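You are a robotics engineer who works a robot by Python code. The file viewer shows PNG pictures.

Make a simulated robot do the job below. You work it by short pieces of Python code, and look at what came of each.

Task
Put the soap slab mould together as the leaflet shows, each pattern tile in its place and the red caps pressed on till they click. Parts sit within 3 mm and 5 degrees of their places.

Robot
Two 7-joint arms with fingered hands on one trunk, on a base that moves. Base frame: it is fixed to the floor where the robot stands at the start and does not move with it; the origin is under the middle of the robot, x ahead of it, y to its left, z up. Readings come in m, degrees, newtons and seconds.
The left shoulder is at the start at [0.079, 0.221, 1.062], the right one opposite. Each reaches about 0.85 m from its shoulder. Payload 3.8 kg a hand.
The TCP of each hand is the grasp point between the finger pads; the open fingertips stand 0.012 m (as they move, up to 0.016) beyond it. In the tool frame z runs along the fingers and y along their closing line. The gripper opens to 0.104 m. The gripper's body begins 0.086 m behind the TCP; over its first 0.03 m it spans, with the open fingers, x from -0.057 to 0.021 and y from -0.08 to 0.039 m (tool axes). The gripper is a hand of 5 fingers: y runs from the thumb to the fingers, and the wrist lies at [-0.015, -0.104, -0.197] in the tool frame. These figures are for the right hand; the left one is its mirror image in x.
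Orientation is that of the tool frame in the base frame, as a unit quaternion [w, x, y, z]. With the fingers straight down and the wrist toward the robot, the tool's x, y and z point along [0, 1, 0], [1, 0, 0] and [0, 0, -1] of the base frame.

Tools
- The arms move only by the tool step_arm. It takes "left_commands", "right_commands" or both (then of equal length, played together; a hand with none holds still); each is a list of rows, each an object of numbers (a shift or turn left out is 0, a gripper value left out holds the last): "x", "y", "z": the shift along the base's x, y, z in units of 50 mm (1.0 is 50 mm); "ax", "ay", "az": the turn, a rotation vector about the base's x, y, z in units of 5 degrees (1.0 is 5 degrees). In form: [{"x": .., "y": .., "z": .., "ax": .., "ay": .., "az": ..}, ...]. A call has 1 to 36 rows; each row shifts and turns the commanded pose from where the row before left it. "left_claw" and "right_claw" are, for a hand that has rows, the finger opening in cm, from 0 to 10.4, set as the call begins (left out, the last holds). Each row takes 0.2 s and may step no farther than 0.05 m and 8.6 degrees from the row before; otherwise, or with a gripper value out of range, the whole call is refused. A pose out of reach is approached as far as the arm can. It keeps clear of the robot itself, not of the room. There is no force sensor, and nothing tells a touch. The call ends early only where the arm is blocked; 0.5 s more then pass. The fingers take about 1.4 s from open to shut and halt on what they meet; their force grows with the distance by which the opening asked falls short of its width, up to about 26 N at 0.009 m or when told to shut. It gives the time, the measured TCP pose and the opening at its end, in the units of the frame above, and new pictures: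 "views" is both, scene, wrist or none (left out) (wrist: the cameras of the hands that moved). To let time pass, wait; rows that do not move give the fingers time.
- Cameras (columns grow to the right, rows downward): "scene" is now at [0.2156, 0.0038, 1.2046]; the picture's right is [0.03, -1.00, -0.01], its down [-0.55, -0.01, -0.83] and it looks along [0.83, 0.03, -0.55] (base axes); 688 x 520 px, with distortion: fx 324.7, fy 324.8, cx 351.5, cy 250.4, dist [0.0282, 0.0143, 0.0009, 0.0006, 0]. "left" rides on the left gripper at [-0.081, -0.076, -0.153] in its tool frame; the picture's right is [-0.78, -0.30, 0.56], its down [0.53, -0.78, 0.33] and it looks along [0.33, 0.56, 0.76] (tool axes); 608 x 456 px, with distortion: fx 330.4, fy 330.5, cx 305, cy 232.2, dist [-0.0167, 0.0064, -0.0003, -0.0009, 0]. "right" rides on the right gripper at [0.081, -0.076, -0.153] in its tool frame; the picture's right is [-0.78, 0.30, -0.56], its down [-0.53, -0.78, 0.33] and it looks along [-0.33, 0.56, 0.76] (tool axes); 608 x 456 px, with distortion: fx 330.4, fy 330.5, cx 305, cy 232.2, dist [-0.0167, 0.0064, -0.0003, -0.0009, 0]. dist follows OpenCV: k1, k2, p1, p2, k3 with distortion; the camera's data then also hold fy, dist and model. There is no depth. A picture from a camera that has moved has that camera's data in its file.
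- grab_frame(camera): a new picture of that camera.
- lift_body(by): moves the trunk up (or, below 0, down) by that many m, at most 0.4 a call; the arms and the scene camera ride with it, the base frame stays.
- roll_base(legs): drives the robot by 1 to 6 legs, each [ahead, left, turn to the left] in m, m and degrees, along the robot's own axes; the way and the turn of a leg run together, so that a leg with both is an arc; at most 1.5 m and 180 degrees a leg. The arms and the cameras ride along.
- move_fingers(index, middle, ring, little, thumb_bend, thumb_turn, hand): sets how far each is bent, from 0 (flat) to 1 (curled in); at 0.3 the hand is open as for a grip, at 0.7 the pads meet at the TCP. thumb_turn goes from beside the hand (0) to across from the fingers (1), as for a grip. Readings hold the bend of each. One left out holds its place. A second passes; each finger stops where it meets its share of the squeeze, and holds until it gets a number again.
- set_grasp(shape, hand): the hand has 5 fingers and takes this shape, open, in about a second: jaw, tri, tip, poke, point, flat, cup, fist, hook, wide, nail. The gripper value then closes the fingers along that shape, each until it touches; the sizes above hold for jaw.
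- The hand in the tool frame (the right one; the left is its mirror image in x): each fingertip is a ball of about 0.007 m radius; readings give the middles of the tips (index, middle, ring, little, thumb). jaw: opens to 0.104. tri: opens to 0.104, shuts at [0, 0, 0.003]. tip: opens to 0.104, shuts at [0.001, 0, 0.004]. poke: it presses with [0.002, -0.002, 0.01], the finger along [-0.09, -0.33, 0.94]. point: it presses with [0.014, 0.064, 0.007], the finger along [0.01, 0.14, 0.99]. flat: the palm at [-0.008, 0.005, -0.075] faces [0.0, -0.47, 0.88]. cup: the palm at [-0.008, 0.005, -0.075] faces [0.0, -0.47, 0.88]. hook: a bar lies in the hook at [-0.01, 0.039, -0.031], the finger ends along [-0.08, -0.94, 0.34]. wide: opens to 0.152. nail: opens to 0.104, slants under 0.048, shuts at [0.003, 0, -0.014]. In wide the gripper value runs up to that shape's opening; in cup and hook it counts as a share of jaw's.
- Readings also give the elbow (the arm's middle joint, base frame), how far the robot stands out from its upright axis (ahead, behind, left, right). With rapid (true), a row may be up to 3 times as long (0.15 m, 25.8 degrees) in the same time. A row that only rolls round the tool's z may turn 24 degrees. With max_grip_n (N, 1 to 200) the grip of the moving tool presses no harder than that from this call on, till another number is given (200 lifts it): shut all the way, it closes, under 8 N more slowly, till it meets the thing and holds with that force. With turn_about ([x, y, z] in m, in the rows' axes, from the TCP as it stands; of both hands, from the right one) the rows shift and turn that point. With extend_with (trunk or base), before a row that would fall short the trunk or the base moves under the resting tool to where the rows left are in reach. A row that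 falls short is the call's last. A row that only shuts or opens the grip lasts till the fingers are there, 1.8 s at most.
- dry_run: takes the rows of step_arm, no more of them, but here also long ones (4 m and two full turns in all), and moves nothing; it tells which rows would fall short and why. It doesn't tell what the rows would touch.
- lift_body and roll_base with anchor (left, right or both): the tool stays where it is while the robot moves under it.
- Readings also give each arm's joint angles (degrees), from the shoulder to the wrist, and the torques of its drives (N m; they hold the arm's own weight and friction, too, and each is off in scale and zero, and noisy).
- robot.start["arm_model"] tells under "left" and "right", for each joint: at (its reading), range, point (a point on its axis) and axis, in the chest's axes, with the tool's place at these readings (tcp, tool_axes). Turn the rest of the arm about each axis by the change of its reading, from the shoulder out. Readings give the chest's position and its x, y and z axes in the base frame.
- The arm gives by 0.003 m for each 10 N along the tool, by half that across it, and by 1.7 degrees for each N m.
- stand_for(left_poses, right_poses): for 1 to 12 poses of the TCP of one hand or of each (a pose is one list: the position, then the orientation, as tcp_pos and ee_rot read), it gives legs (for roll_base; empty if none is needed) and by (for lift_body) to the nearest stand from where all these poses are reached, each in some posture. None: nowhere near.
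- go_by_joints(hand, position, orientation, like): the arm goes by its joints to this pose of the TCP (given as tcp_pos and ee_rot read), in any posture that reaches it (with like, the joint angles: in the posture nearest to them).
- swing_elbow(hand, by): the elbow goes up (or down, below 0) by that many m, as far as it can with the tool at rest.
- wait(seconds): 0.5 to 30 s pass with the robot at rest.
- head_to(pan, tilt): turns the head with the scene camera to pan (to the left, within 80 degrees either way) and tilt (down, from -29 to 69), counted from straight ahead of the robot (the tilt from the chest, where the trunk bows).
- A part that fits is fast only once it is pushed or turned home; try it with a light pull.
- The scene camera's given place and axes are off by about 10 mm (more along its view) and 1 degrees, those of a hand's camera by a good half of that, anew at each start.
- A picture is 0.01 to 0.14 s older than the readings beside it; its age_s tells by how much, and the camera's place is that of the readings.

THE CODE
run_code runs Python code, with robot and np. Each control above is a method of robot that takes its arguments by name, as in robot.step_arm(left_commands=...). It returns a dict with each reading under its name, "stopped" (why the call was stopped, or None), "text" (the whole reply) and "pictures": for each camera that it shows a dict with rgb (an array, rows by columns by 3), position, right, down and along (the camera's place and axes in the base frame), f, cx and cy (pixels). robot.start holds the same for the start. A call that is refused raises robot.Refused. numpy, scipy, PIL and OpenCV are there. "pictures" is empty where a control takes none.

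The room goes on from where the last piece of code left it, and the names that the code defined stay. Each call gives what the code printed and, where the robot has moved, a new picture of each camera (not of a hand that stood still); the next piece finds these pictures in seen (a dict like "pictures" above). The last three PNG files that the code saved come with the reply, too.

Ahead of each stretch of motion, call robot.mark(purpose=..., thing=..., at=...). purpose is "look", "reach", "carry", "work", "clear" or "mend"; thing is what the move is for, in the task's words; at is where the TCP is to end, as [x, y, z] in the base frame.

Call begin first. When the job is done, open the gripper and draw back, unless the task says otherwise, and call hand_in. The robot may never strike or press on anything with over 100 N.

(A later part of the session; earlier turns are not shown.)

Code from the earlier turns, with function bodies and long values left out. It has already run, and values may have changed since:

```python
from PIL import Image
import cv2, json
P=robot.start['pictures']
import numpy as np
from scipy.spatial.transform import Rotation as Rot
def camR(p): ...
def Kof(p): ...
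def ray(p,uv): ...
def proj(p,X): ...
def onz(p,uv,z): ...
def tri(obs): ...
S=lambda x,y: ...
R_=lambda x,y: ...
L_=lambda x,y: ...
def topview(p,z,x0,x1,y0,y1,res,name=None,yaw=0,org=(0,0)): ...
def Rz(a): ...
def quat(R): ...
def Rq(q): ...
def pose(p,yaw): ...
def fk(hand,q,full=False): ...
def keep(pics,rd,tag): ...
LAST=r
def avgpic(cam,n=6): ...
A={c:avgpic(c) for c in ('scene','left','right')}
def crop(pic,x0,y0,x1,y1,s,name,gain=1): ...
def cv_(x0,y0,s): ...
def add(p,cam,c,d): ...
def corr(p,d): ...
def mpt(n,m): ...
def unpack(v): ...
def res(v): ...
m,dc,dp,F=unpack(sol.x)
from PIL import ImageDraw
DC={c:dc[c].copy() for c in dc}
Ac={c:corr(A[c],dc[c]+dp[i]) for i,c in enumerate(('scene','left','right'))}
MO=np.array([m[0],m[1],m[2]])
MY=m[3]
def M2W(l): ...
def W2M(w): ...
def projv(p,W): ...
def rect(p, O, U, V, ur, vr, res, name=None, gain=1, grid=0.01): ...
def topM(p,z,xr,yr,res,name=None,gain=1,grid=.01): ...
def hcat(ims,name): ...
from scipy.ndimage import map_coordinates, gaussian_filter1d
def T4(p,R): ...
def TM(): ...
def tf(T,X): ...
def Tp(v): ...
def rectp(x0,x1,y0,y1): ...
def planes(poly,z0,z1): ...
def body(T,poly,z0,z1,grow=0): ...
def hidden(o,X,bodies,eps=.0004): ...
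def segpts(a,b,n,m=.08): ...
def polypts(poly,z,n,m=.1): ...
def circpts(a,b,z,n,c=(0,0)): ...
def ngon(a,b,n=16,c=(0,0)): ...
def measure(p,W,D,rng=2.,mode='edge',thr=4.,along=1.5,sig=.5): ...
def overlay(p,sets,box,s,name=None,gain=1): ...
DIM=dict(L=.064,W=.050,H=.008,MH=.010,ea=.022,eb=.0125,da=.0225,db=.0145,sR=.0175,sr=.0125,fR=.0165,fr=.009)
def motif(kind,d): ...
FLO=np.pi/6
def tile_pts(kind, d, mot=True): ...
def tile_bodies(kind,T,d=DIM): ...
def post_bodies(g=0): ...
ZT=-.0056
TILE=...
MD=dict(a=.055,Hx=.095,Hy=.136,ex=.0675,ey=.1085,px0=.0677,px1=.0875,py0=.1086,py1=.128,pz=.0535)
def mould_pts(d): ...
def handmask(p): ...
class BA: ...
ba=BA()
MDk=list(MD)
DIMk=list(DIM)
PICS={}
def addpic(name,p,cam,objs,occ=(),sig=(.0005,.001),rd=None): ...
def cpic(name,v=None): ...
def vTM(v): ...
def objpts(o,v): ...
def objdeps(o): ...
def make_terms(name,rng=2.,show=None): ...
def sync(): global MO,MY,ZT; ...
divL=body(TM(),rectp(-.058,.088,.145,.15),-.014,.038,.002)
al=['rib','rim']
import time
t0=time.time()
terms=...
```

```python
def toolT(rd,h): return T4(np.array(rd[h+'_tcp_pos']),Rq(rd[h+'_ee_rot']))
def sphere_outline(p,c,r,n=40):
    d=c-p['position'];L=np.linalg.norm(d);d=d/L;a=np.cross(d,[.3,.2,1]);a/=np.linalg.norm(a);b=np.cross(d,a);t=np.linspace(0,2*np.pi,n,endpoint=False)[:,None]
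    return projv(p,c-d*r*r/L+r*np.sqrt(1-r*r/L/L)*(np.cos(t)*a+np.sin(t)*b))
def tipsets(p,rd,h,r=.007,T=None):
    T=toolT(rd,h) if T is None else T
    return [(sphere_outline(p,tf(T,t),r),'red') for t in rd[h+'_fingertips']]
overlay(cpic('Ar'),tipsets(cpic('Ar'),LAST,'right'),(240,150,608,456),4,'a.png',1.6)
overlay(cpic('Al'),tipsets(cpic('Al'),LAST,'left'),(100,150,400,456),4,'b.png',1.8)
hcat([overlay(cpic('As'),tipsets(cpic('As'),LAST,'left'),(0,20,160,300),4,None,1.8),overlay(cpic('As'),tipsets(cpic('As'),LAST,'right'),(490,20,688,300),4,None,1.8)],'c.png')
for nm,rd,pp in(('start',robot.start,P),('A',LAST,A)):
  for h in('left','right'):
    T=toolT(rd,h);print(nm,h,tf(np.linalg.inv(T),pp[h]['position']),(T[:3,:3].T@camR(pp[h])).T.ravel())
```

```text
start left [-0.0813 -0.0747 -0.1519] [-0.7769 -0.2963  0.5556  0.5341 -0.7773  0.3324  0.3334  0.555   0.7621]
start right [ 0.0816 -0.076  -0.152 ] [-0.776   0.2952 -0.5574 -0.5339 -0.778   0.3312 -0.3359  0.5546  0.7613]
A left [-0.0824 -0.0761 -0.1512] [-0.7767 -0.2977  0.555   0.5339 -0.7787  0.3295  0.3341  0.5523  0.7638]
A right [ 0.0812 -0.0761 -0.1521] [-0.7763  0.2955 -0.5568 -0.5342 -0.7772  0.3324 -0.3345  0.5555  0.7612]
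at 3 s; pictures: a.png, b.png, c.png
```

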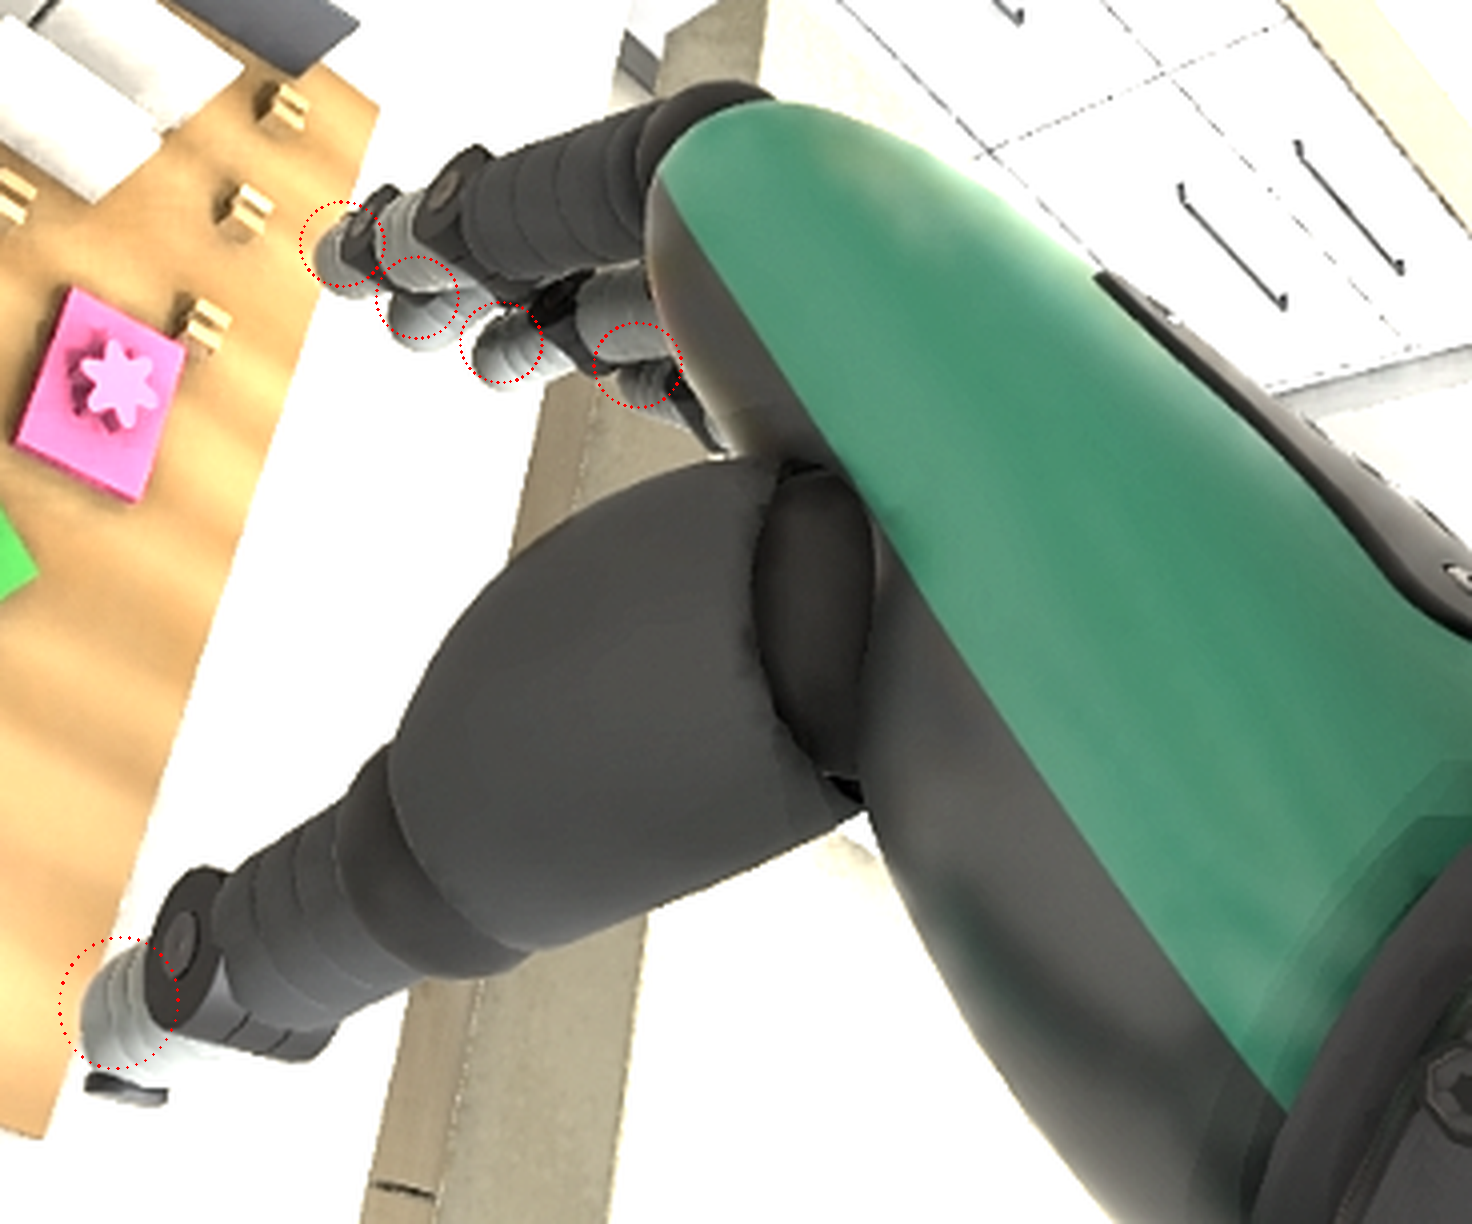

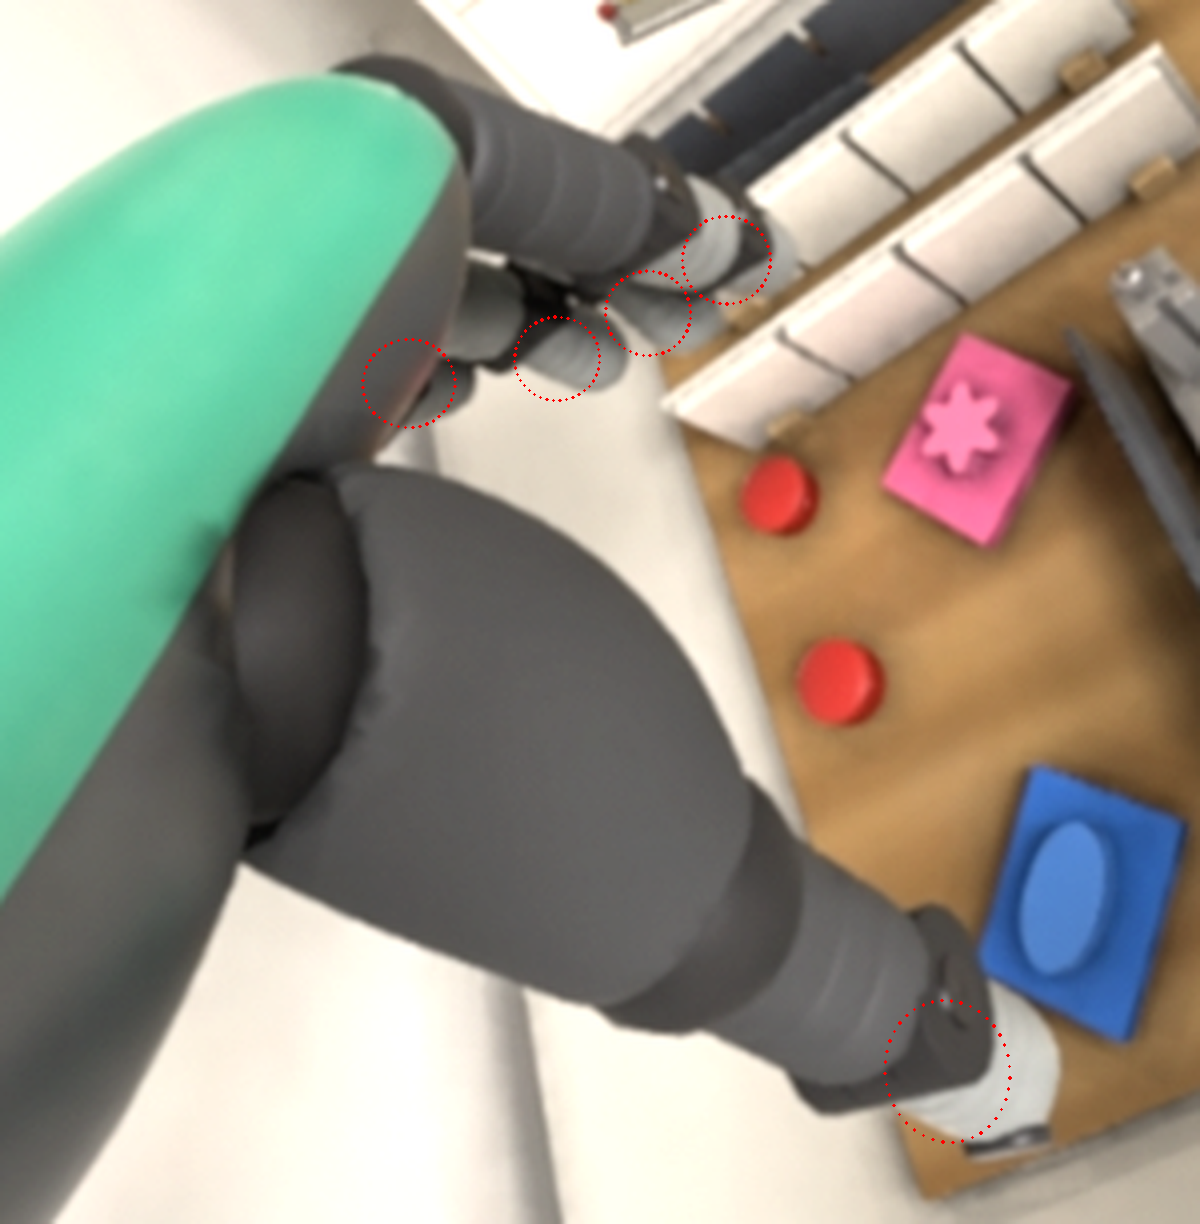

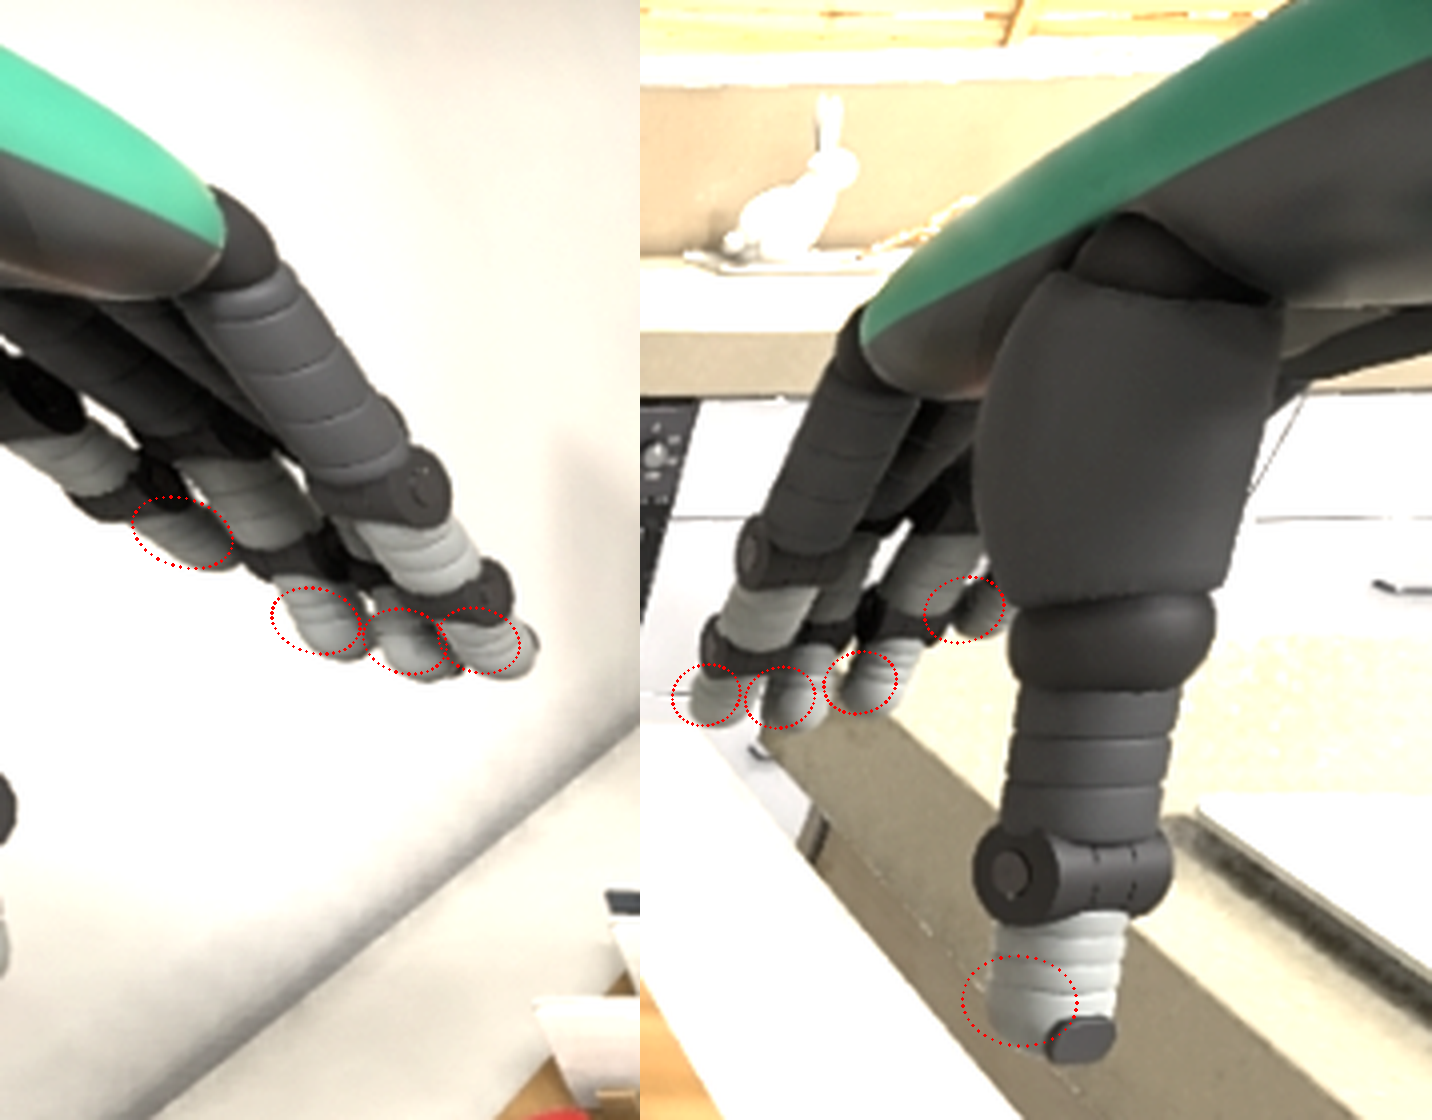

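```python
def camT(p): return T4(np.array(p['position']),camR(p))
MSAMP={'left':[],'right':[]}
for rd,pp in((robot.start,P),(LAST,A)):
    for h in MSAMP: MSAMP[h].append(np.linalg.inv(toolT(rd,h))@camT(pp[h]))
def mirror(T):
    Mx=np.diag([-1,1,1,1.]); return Mx@T@Mx
def meanT(Ts): return T4(np.mean([T[:3,3] for T in Ts],0),Rot.from_matrix([T[:3,:3] for T in Ts]).mean().as_matrix())
MOUNT={'right':meanT(MSAMP['right']+[mirror(T) for T in MSAMP['left']])};MOUNT['left']=mirror(MOUNT['right']);print(MOUNT)
def handT(name,v=None):  # tool pose that belongs to a hand camera's picture
    v=v or ba.v;e=PICS[name]; return camT(corr(e['p'],v['e'+name]))@np.linalg.inv(MOUNT[e['cam']])
ba.par('tipr',[.0068,.0075],.0007)
def tip_terms(name,hname,rd,which,rng,show=False):
    h=PICS[hname]['cam'];tips=np.array(rd[h+'_fingertips']);out=[];sets=[]
    for i in which:
        def ring(v,i=i):
            p=cpic(name,v);T=handT(hname,v);c=tf(T,tips[i]);r=v['tipr'][int(i==4)]
            d=c-p['position'];L=np.linalg.norm(d);d=d/L;a=T[:3,2]-d*(T[:3,2]@d);a/=np.linalg.norm(a);b=np.cross(d,a);t=np.radians(np.linspace(-75,75,16))[:,None]
            return p,c-d*r*r/L+r*np.sqrt(1-r*r/L/L)*(np.cos(t)*a+np.sin(t)*b),-np.sin(t)*a+np.cos(t)*b
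        p,W,D=ring(ba.v); uv,n,ok,st,_=measure(p,W,D,rng,thr=3,along=.7)
        def fn(v,ring=ring,uv=uv,n=n,ok=ok):
            p,W,D=ring(v);return ((projv(p,W)-uv)*n).sum(1)[ok]/.7
        out.append((fn,[PICS[name]['cam'],'e'+name,'e'+hname,'tipr'] if name!=hname else [h,'e'+name,'tipr'],True));sets+=[(projv(p,W),'red'),(uv[ok],'cyan')]
    return (out,sets) if show else out
TT=[('Ar','Ar',LAST,[0,1,2,4]),('Al','Al',LAST,[0,1,2,4]),('As','Ar',LAST,[0,1,2,3,4]),('As','Al',LAST,[0,1,2,3])]
# first pull with hand-picked tip centres
man=[('Ar','Ar',0,cv_(240,150,4)(353,258)),('Ar','Ar',1,cv_(240,150,4)(424,311)),('Ar','Ar',4,cv_(240,150,4)(138,1010)),('Al','Al',0,cv_(100,150,4)(757,258)),('Al','Al',2,cv_(100,150,4)(586,354)),('Al','Al',4,cv_(100,150,4)(1000,1064)),('As','Al',0,cv_(0,20,4)(493,650)),('As','Ar',0,cv_(490,20,4)(720-640,697)),('As','Ar',4,cv_(490,20,4)(1045-640,1005))]
mt=[(lambda v,a=a,b=b,i=i,uv=uv:(projv(cpic(a,v),tf(handT(b,v),LAST[PICS[b]['cam']+'_fingertips'][i]))-uv)/1.,list({PICS[a]['cam'],'e'+a,'e'+b}),False) for a,b,i,uv in man]
ba.solve(terms+mt);sync();print([t[0](ba.v).round(1) for t in mt])
for rng in(2.5,1.5):
    terms=sum([make_terms(k,1.5) for k in PICS],[]); tt=sum([tip_terms(*a,rng) for a in TT],[]); ba.solve(terms+tt); sync()
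for k in ba.v: print(k,ba.v[k],ba.sd[k] if k[0] not in 'eYGBP' else '')
hcat([overlay(cpic('Ar'),tip_terms(*TT[0],2,True)[1],(250,180,420,440),4,None,1.3),overlay(cpic('Al'),tip_terms(*TT[1],2,True)[1],(210,180,380,440),4,None,1.8)],'a.png')
hcat([overlay(cpic('As'),tip_terms(*TT[3],2,True)[1],(20,130,150,210),5,None,1.5),overlay(cpic('As'),tip_terms(*TT[2],2,True)[1],(490,150,630,300),5,None,1.5)],'b.png')
```

```text
{'right': array([[-0.7765, -0.534 , -0.3345,  0.0816],
       [ 0.2962, -0.7778,  0.5543, -0.0757],
       [-0.5562,  0.3314,  0.7621, -0.1518],
       [ 0.    ,  0.    ,  0.    ,  1.    ]]), 'left': array([[-0.7765,  0.534 ,  0.3345, -0.0816],
       [-0.2962, -0.7778,  0.5543, -0.0757],
       [ 0.5562,  0.3314,  0.7621, -0.1518],
       [ 0.    ,  0.    ,  0.    ,  1.    ]])}
[array([ 0.1, -0.1]), array([ 0.8, -0.2]), array([0. , 1.2]), array([ 0.3, -0.6]), array([0.3, 0.3]), array([-1.4,  0.6]), array([1.7, 0.4]), array([-0.1,  0.3]), array([-1. ,  0.1])]
mould [ 0.7616  0.1261  0.8489 -9.3903] [0.0005 0.0003 0.0005 0.048 ]
md [0.055  0.0955 0.1364 0.0674 0.1084 0.0673 0.0871 0.1083 0.1281 0.0533] [0.0001 0.0001 0.0002 0.0001 0.0001 0.0003 0.0001 0.0001 0.0002 0.0001]
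dim [0.0647 0.0508 0.0083 0.0108 0.0217 0.0121 0.0239 0.015  0.018  0.0131 0.0165 0.009 ] [0.0001 0.0001 0.0001 0.0001 0.0001 0.0001 0.0002 0.0001 0.0016 0.0012 0.002  0.002 ]
zt [-0.006] [0.0001]
scene [-0.0045 -0.0075 -0.007  -0.0105  0.0117 -0.0123] [0.0006 0.0005 0.0005 0.0009 0.0011 0.0009]
left [-0.0035 -0.0006  0.0064 -0.0004  0.0074 -0.0064] [0.0002 0.0002 0.0003 0.0009 0.0009 0.0009]
right [-0.0035 -0.0013 -0.0042 -0.0041  0.0026 -0.0032] [0.0003 0.0002 0.0003 0.001  0.001  0.0009]
Y1 [ 0.2802 -0.0368 -5.6325] 
Y2 [ 0.1331 -0.1329 87.1972] 
G1 [  0.1605  -0.0049 -37.0968] 
G2 [  0.0247  -0.2187 -31.8115] 
B1 [ -0.0538   0.2378 -44.2354] 
B2 [ -0.0733  -0.2361 -75.7763] 
P1 [  0.0995   0.2054 -57.236 ] 
P2 [ 0.1107 -0.2543  4.0403] 
eAs [-0.0001 -0.0001 -0.0001 -0.0002  0.0001 -0.0001] 
eAl [-0.0001 -0.001  -0.0001  0.0004  0.0002 -0.    ] 
eAr [ 0.      0.0002  0.0001 -0.0013 -0.0001 -0.0006] 
ePs [ 0.0001  0.      0.0001  0.0001 -0.      0.    ] 
ePl [-0.0003  0.0009 -0.0001 -0.0005 -0.0007 -0.0002] 
ePr [-0.0001 -0.      0.0002  0.001  -0.0004 -0.0001] 
tipr [0.0067 0.0072] [0.0001 0.0001]
at 3 s; pictures: a.png, b.png
```

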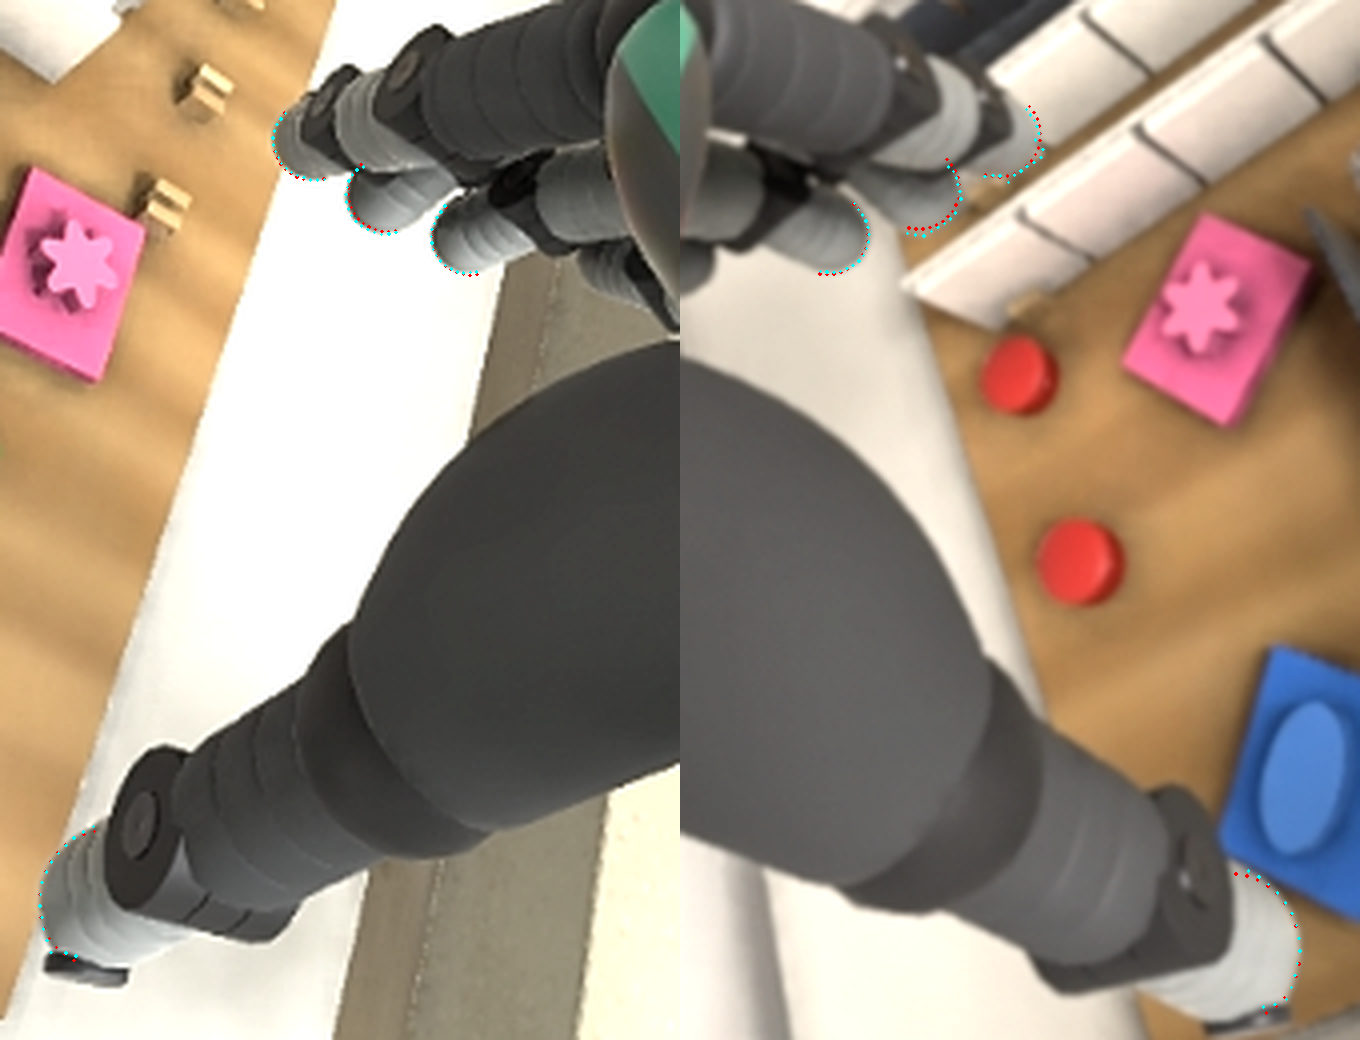

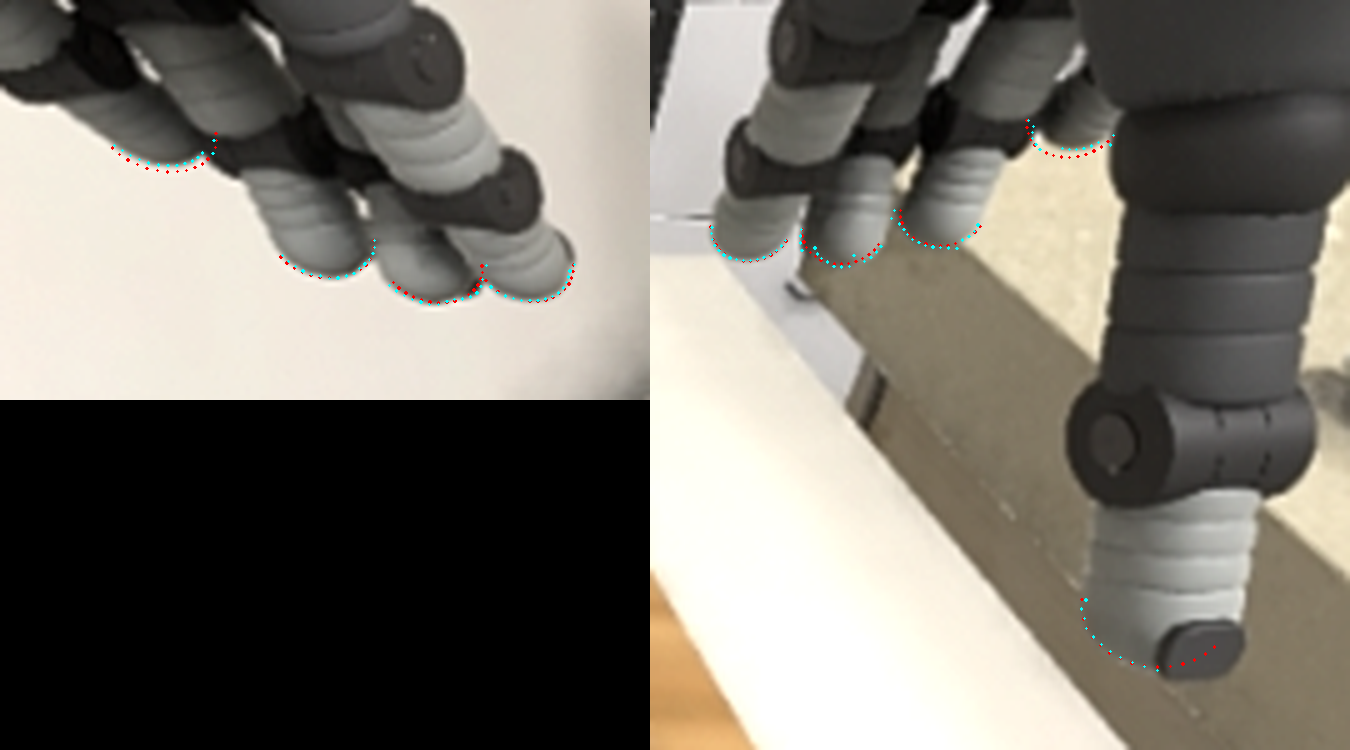

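```python
s_,l_,r_=cpic('As'),cpic('Al'),cpic('Ar')
sc3=lambda x,y:(s_,cv_(80,220,3.6)(x,y)); sa=lambda x,y:(s_,cv_(150,280,5)(x,y)); rb=lambda x,y:(r_,cv_(100,0,6)(x,y)); ra=lambda x,y:(r_,cv_(0,0,10)(x,y)); lb=lambda x,y:(l_,cv_(240,90,5)(x,y))
ps=lambda x,y:(cpic('Ps'),cv_(110,160,4)(x,y)); pr_=lambda x,y:(cpic('Pr'),cv_(0,0,4)(x,y)); pl=lambda x,y:(cpic('Pl'),cv_(150,0,3.4)(x,y))
for n,o in dict(LW1tl=[sc3(193,180),lb(128,805),pl(246,434)],LW1tr=[sc3(695,182),lb(748,353),ra(525,455)],LW1pan=[sc3(680,189),ra(412,462)],LW1panb=[sc3(696,276),ra(428,788),lb(808,470)],LW2tr=[sc3(718,109),lb(655,220),ra(877,213)],LW2panb=[ra(762,542),lb(714,333)],DLtr=[sc3(744,51),lb(575,110),rb(107,25)],DLbr=[sc3(748,123),lb(637,195),rb(80,195)],DLtl=[sc3(321,47),pl(243,316)],D2tr=[sc3(537,91),lb(383,394)],D2tl=[sc3(259,82),pl(227,360),ps(429,63)],
 SW1tl=[sc3(1025,153),rb(550,728)],SW1tr=[sc3(1331,157),rb(1082,1112),pr_(1258,345)],SW1bl=[sc3(1028,238),rb(477,860)],SW1br=[sc3(1315,241),rb(982,1206)],SW2tl=[sc3(1062,96),rb(720,643)],SW2tr=[sc3(1339,97),rb(1206,1000),pr_(1330,322)],D3tl=[sc3(1129,49),rb(941,640)],D3tr=[sc3(1384,36),rb(1382,935)],D3br=[sc3(1370,108),rb(1288,1017)],D1f=[sa(315,102),lb(638,710)],D1n=[sa(55,565),lb(920,1250)],
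 C1=[sc3(205,303),lb(268,918)],C2=[sc3(85,445),lb(345,1152)],C3=[(s_,cv_(410,280,5)(184,622)),(r_,cv_(0,150,5)(787,865))],C4=[rb(797,635),sc3(1073,93)]).items():
    X,e=tri(o);print(n,(W2M(X)*1000).round(1),e)
```

```text
LW1tl [162.1 301.6  35.3] [array([ 0.1, -0. ]), array([-0. ,  0.1]), array([-0.,  0.])]
LW1tr [163.3  75.6  36. ] [array([-0.3, -0.2]), array([0.1, 0.1]), array([0.5, 0.4])]
LW1pan [149.3  78.   42.4] [array([0., 0.]), array([-0.1, -0.1])]
LW1panb [153.1  80.  -12.9] [array([-0.8, -0. ]), array([ 1.2, -0.1]), array([0.7, 0.2])]
LW2tr [222.1  75.6  36.7] [array([ 0.1, -0.1]), array([-0.2, -0. ]), array([-0.2,  0.3])]
LW2panb [212.5  80.3 -11.8] [array([ 0.7, -1.1]), array([0.7, 0.9])]
DLtr [283.7  75.   32.3] [array([-0.5,  0.4]), array([ 0.4, -0.5]), array([ 0.3, -0.4])]
DLbr [282.9  75.6 -14.2] [array([0.4, 0.1]), array([0. , 0.3]), array([-0.2, -0.6])]
DLtl [287.7 305.3  29.3] [array([0.3, 0.5]), array([-0.4, -0.2])]
D2tr [230.4 168.7  40.2] [array([-0.3,  0.2]), array([ 0.1, -0.4])]
D2tl [248.1 318.3  32.3] [array([-0.4,  0.2]), array([-0.2,  0.3]), array([ 0.5, -0.2])]
SW1tl [192.5 -78.4  32.5] [array([0.3, 0.2]), array([-0.3, -0.5])]
SW1tr [ 186.7 -222.7   35.9] [array([-0.3,  0.5]), array([0.1, 0.2]), array([ 0.4, -0.3])]
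SW1bl [184.8 -79.7 -13.4] [array([-0.5, -0.2]), array([0.4, 0.6])]
SW1br [ 180.8 -221.9  -10.2] [array([-0., -0.]), array([0., 0.])]
SW2tl [240.9 -97.5  34.7] [array([-0.3, -0.2]), array([0.2, 0.5])]
SW2tr [ 239.3 -239.5   37.6] [array([-0.1, -0.5]), array([-0.3,  0.2]), array([-0. ,  0.3])]
D3tl [ 291.7 -138.2   32.4] [array([0.2, 0.1]), array([-0.1, -0.2])]
D3tr [ 305.4 -281.6   34.5] [array([0.1, 0. ]), array([-0. , -0.1])]
D3br [ 307.9 -284.1  -15.7] [array([-0., -0.]), array([0., 0.])]
D1f [ 90.8 147.8  35.4] [array([-0.,  0.]), array([ 0., -0.])]
D1n [-54.7 150.1  35.3] [array([ 0.1, -0.1]), array([-0. ,  0.1])]
C1 [124.2 289.4  -4.6] [array([ 0.1, -0. ]), array([-0. ,  0.1])]
C2 [ 44.8 290.2  -3.9] [array([-0.2,  0.1]), array([ 0.1, -0.2])]
C3 [ -42.8 -170.3   -2.1] [array([0., 0.]), array([-0., -0.])]
C4 [ 292.4 -108.7    2.5] [array([-0.1, -0.1]), array([0.1, 0. ])]
at 3 s; pictures: none, as the robot has not moved
```

```python
robot.mark(purpose="reach",thing="pattern tile",at=[float(v) for v in M2W([.133,-.133,.01])])
r1=robot.set_grasp(shape='tip',hand='right'); r2=robot.set_grasp(shape='tip',hand='left'); print(r2['text']); LAST=r2
B={c:avgpic(c,3) for c in ('scene','left','right')}
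for h in MSAMP: MSAMP[h].append(np.linalg.inv(toolT(LAST,h))@camT(B[h])); print(MSAMP[h][-1][:3,3],B[h]['position'])
Bc={c:corr(B[c],DC[c]) for c in B}
overlay(Bc['right'],tipsets(Bc['right'],LAST,'right'),(240,150,608,456),3,'a.png',1.6)
hcat([overlay(Bc['scene'],tipsets(Bc['scene'],LAST,'left'),(0,20,160,300),4,None,1.8),overlay(Bc['scene'],tipsets(Bc['scene'],LAST,'right'),(490,20,688,300),4,None,1.8)],'c.png')
```

```text
time: 5.2
left_tcp_pos: [0.7381, 0.2854, 1.1033]
left_ee_rot: [0.001, 0.77, 0.638, 0.001]
left_opening: 0.1035
left_shape: tip
left_bend: [0.3, 0.92, 0.94, 0.93, 0.3, 0.97]
left_fingertips: [[0.0001, 0.0586, 0.0035], [0.0087, -0.003, -0.0449], [0.0248, -0.0065, -0.0531], [0.0354, -0.0085, -0.0574], [-0.0005, -0.0593, 0.0015]]
left_joint angles: [99.8, 59.4, -35.5, 125.5, 83.0, -115.2, 54.9]
left_joint torques: [10.22, 0.63, 4.91, -2.0, -0.62, 0.48, 0.0]
left_elbow: [0.6051, 0.5545, 1.0759]
right_tcp_pos: [0.6897, -0.0711, 1.0912]
right_ee_rot: [-0.001, 0.77, 0.638, 0.0]
right_opening: 0.1041
right_shape: tip
right_bend: [0.3, 0.93, 0.95, 0.96, 0.3, 0.97]
right_fingertips: [[0.0, 0.0576, 0.0016], [-0.0085, -0.0029, -0.0473], [-0.025, -0.0071, -0.0546], [-0.0373, -0.0075, -0.0616], [0.0001, -0.06, 0.0021]]
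right_joint angles: [106.8, 45.6, -48.3, 122.9, 77.6, -115.2, 65.9]
right_joint torques: [11.44, 0.61, 5.34, -1.41, -0.58, 0.06, 0.19]
right_elbow: [0.4972, -0.3158, 1.0951]
trunk travel left (down, up): [-0.15, 0.306]
robot x, y, heading: [0.2786, 0.1434, -10.7]
stands out: [0.509, 0.35, 0.542, 0.489]
chest position: [0.3202, 0.1375, 1.0725]
chest axes: [[0.953, -0.1808, -0.243], [0.1863, 0.9825, 0.0], [0.2387, -0.0453, 0.97]]
head pan, tilt: [2.0, 19.4]
[-0.0825 -0.0761 -0.1512] [0.6476 0.2185 1.2543]
[ 0.0814 -0.0763 -0.1519] [0.63   0.0228 1.2433]
at 5 s; pictures: scene, a.png, c.png
```

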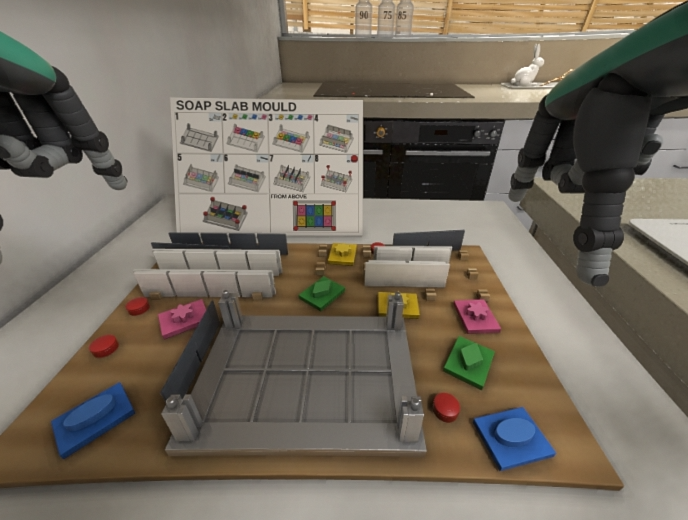

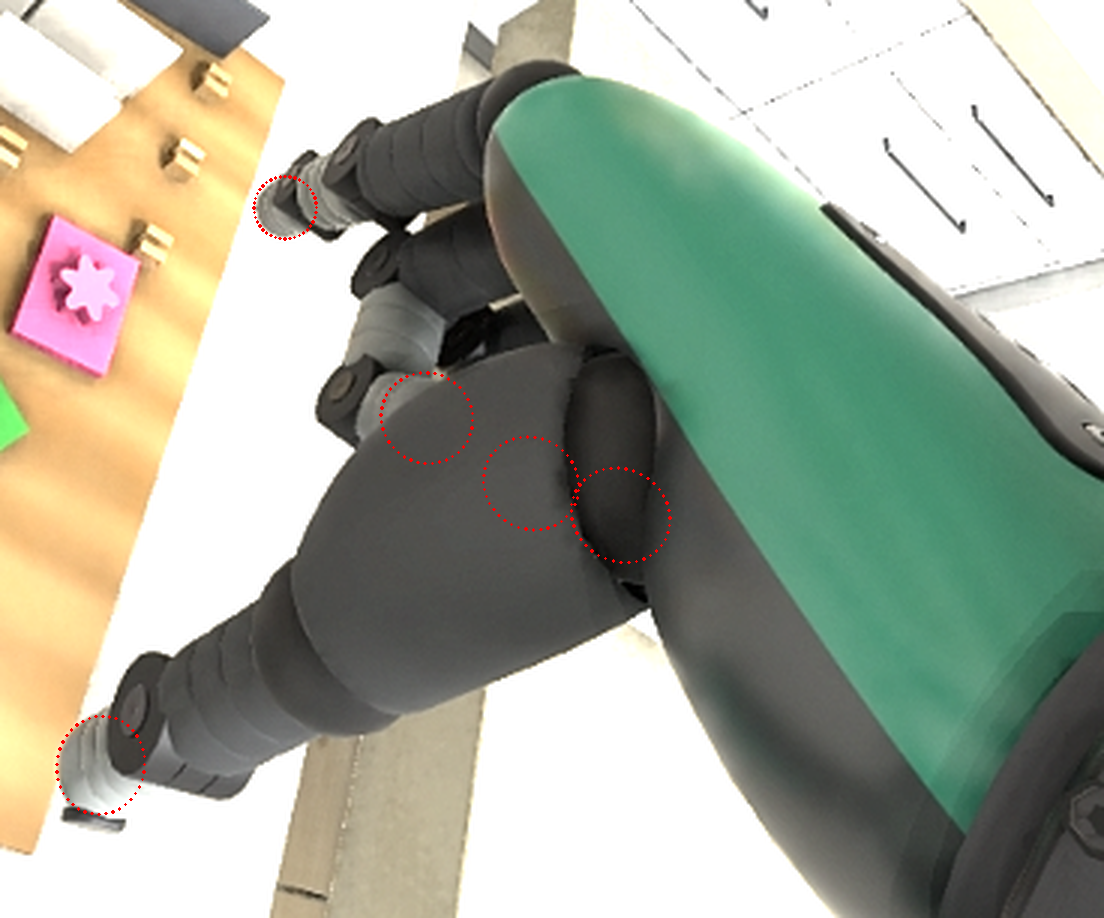

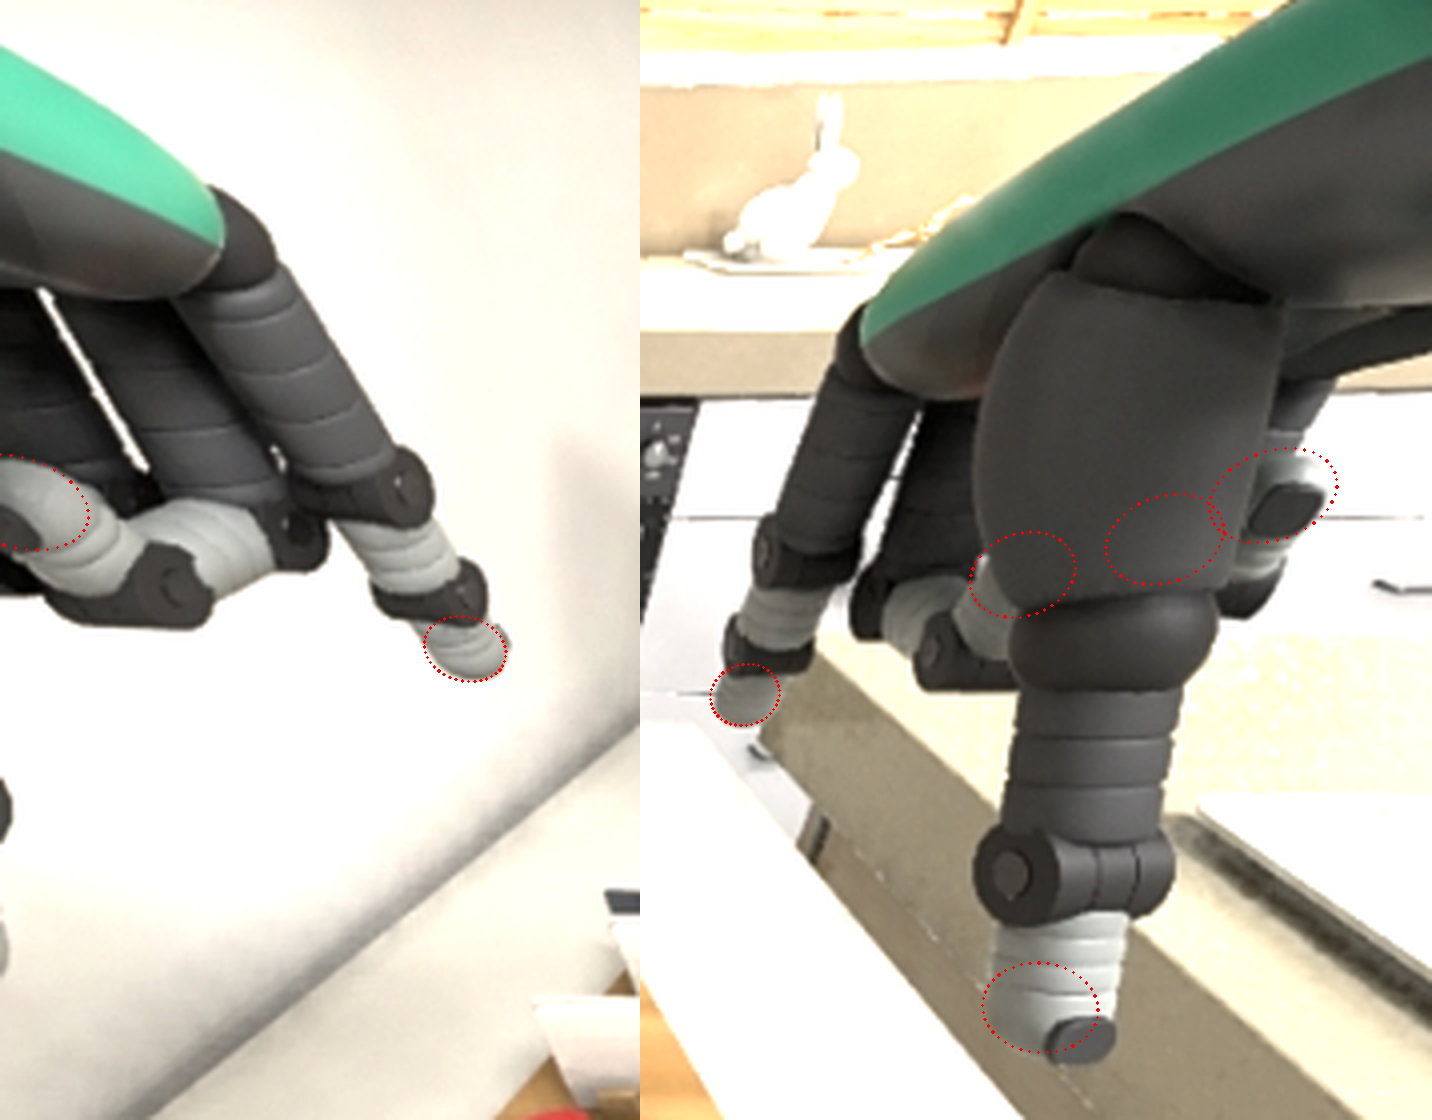

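```python
Th=camT(B['right'])@np.linalg.inv(MOUNT['right']);Ti=np.linalg.inv(Th)
hr=lambda x,y:(Bc['right'],cv_(240,150,3)(x,y)); hs=lambda x,y:(Bc['scene'],cv_(490,20,4)(x-640,y))
for n,o in dict(iPIP=[hr(346,154),hs(766,550)],iDIP=[hr(298,180),hs(732,645)],iMCP=[hr(535,115),hs(880,350)],mPIP=[hr(375,258),hs(862,600)],mDIP=[hr(342,387),hs(931,655)],tIP=[hr(135,710),hs(1009,875)],tMCP=[hr(330,650),hs(1112,640)],tmid=[hr(450,520),hs(1125,450)],tbase=[hr(610,460),hs(1170,260)]).items():
    X,e=tri(o);print(n,(tf(Ti,X)*1000).round(1),e)
r=robot.dry_run(right_commands=[dict(x=1.5,y=0,z=-3)]);print(r)
```

```text
iPIP [ 13.   43.5 -36.2] [array([0.2, 0.2]), array([-0.2,  0. ])]
iDIP [  7.6  54.6 -11.2] [array([-0.7, -0.7]), array([0.8, 0. ])]
iMCP [  8.5  33.6 -75.9] [array([-0.6, -0.5]), array([ 0.5, -0.1])]
mPIP [ -3.9  33.4 -29.4] [array([0.2, 0.2]), array([-0.2,  0. ])]
mDIP [ -3.7   5.1 -29.4] [array([-0.1, -0.1]), array([ 0.1, -0. ])]
tIP [  9.6 -53.9 -18.2] [array([-0.4, -0.4]), array([ 0.4, -0. ])]
tMCP [  4.1 -43.9 -51.5] [array([0.2, 0.2]), array([-0.3,  0.1])]
tmid [  7.4 -31.8 -73.9] [array([4.3, 3.4]), array([-4.2,  1.3])]
tbase [ 11.  -29.9 -97. ] [array([4.3, 2.8]), array([-3.5,  1.6])]
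{'stopped': None, 'text': 'every row is in reach\nright fingertips at the last pose, as now bent (base frame): [[0.82, -0.083, 0.939], [0.759, -0.079, 0.988], [0.752, -0.095, 0.996], [0.748, -0.107, 1.003], [0.704, -0.061, 0.939]]', 'every row is in reach': '', 'right fingertips at the last pose, as now bent (base frame)': [[0.82, -0.083, 0.939], [0.759, -0.079, 0.988], [0.752, -0.095, 0.996], [0.748, -0.107, 1.003], [0.704, -0.061, 0.939]], 'pictures': {}}
at 5 s; pictures: scene
```

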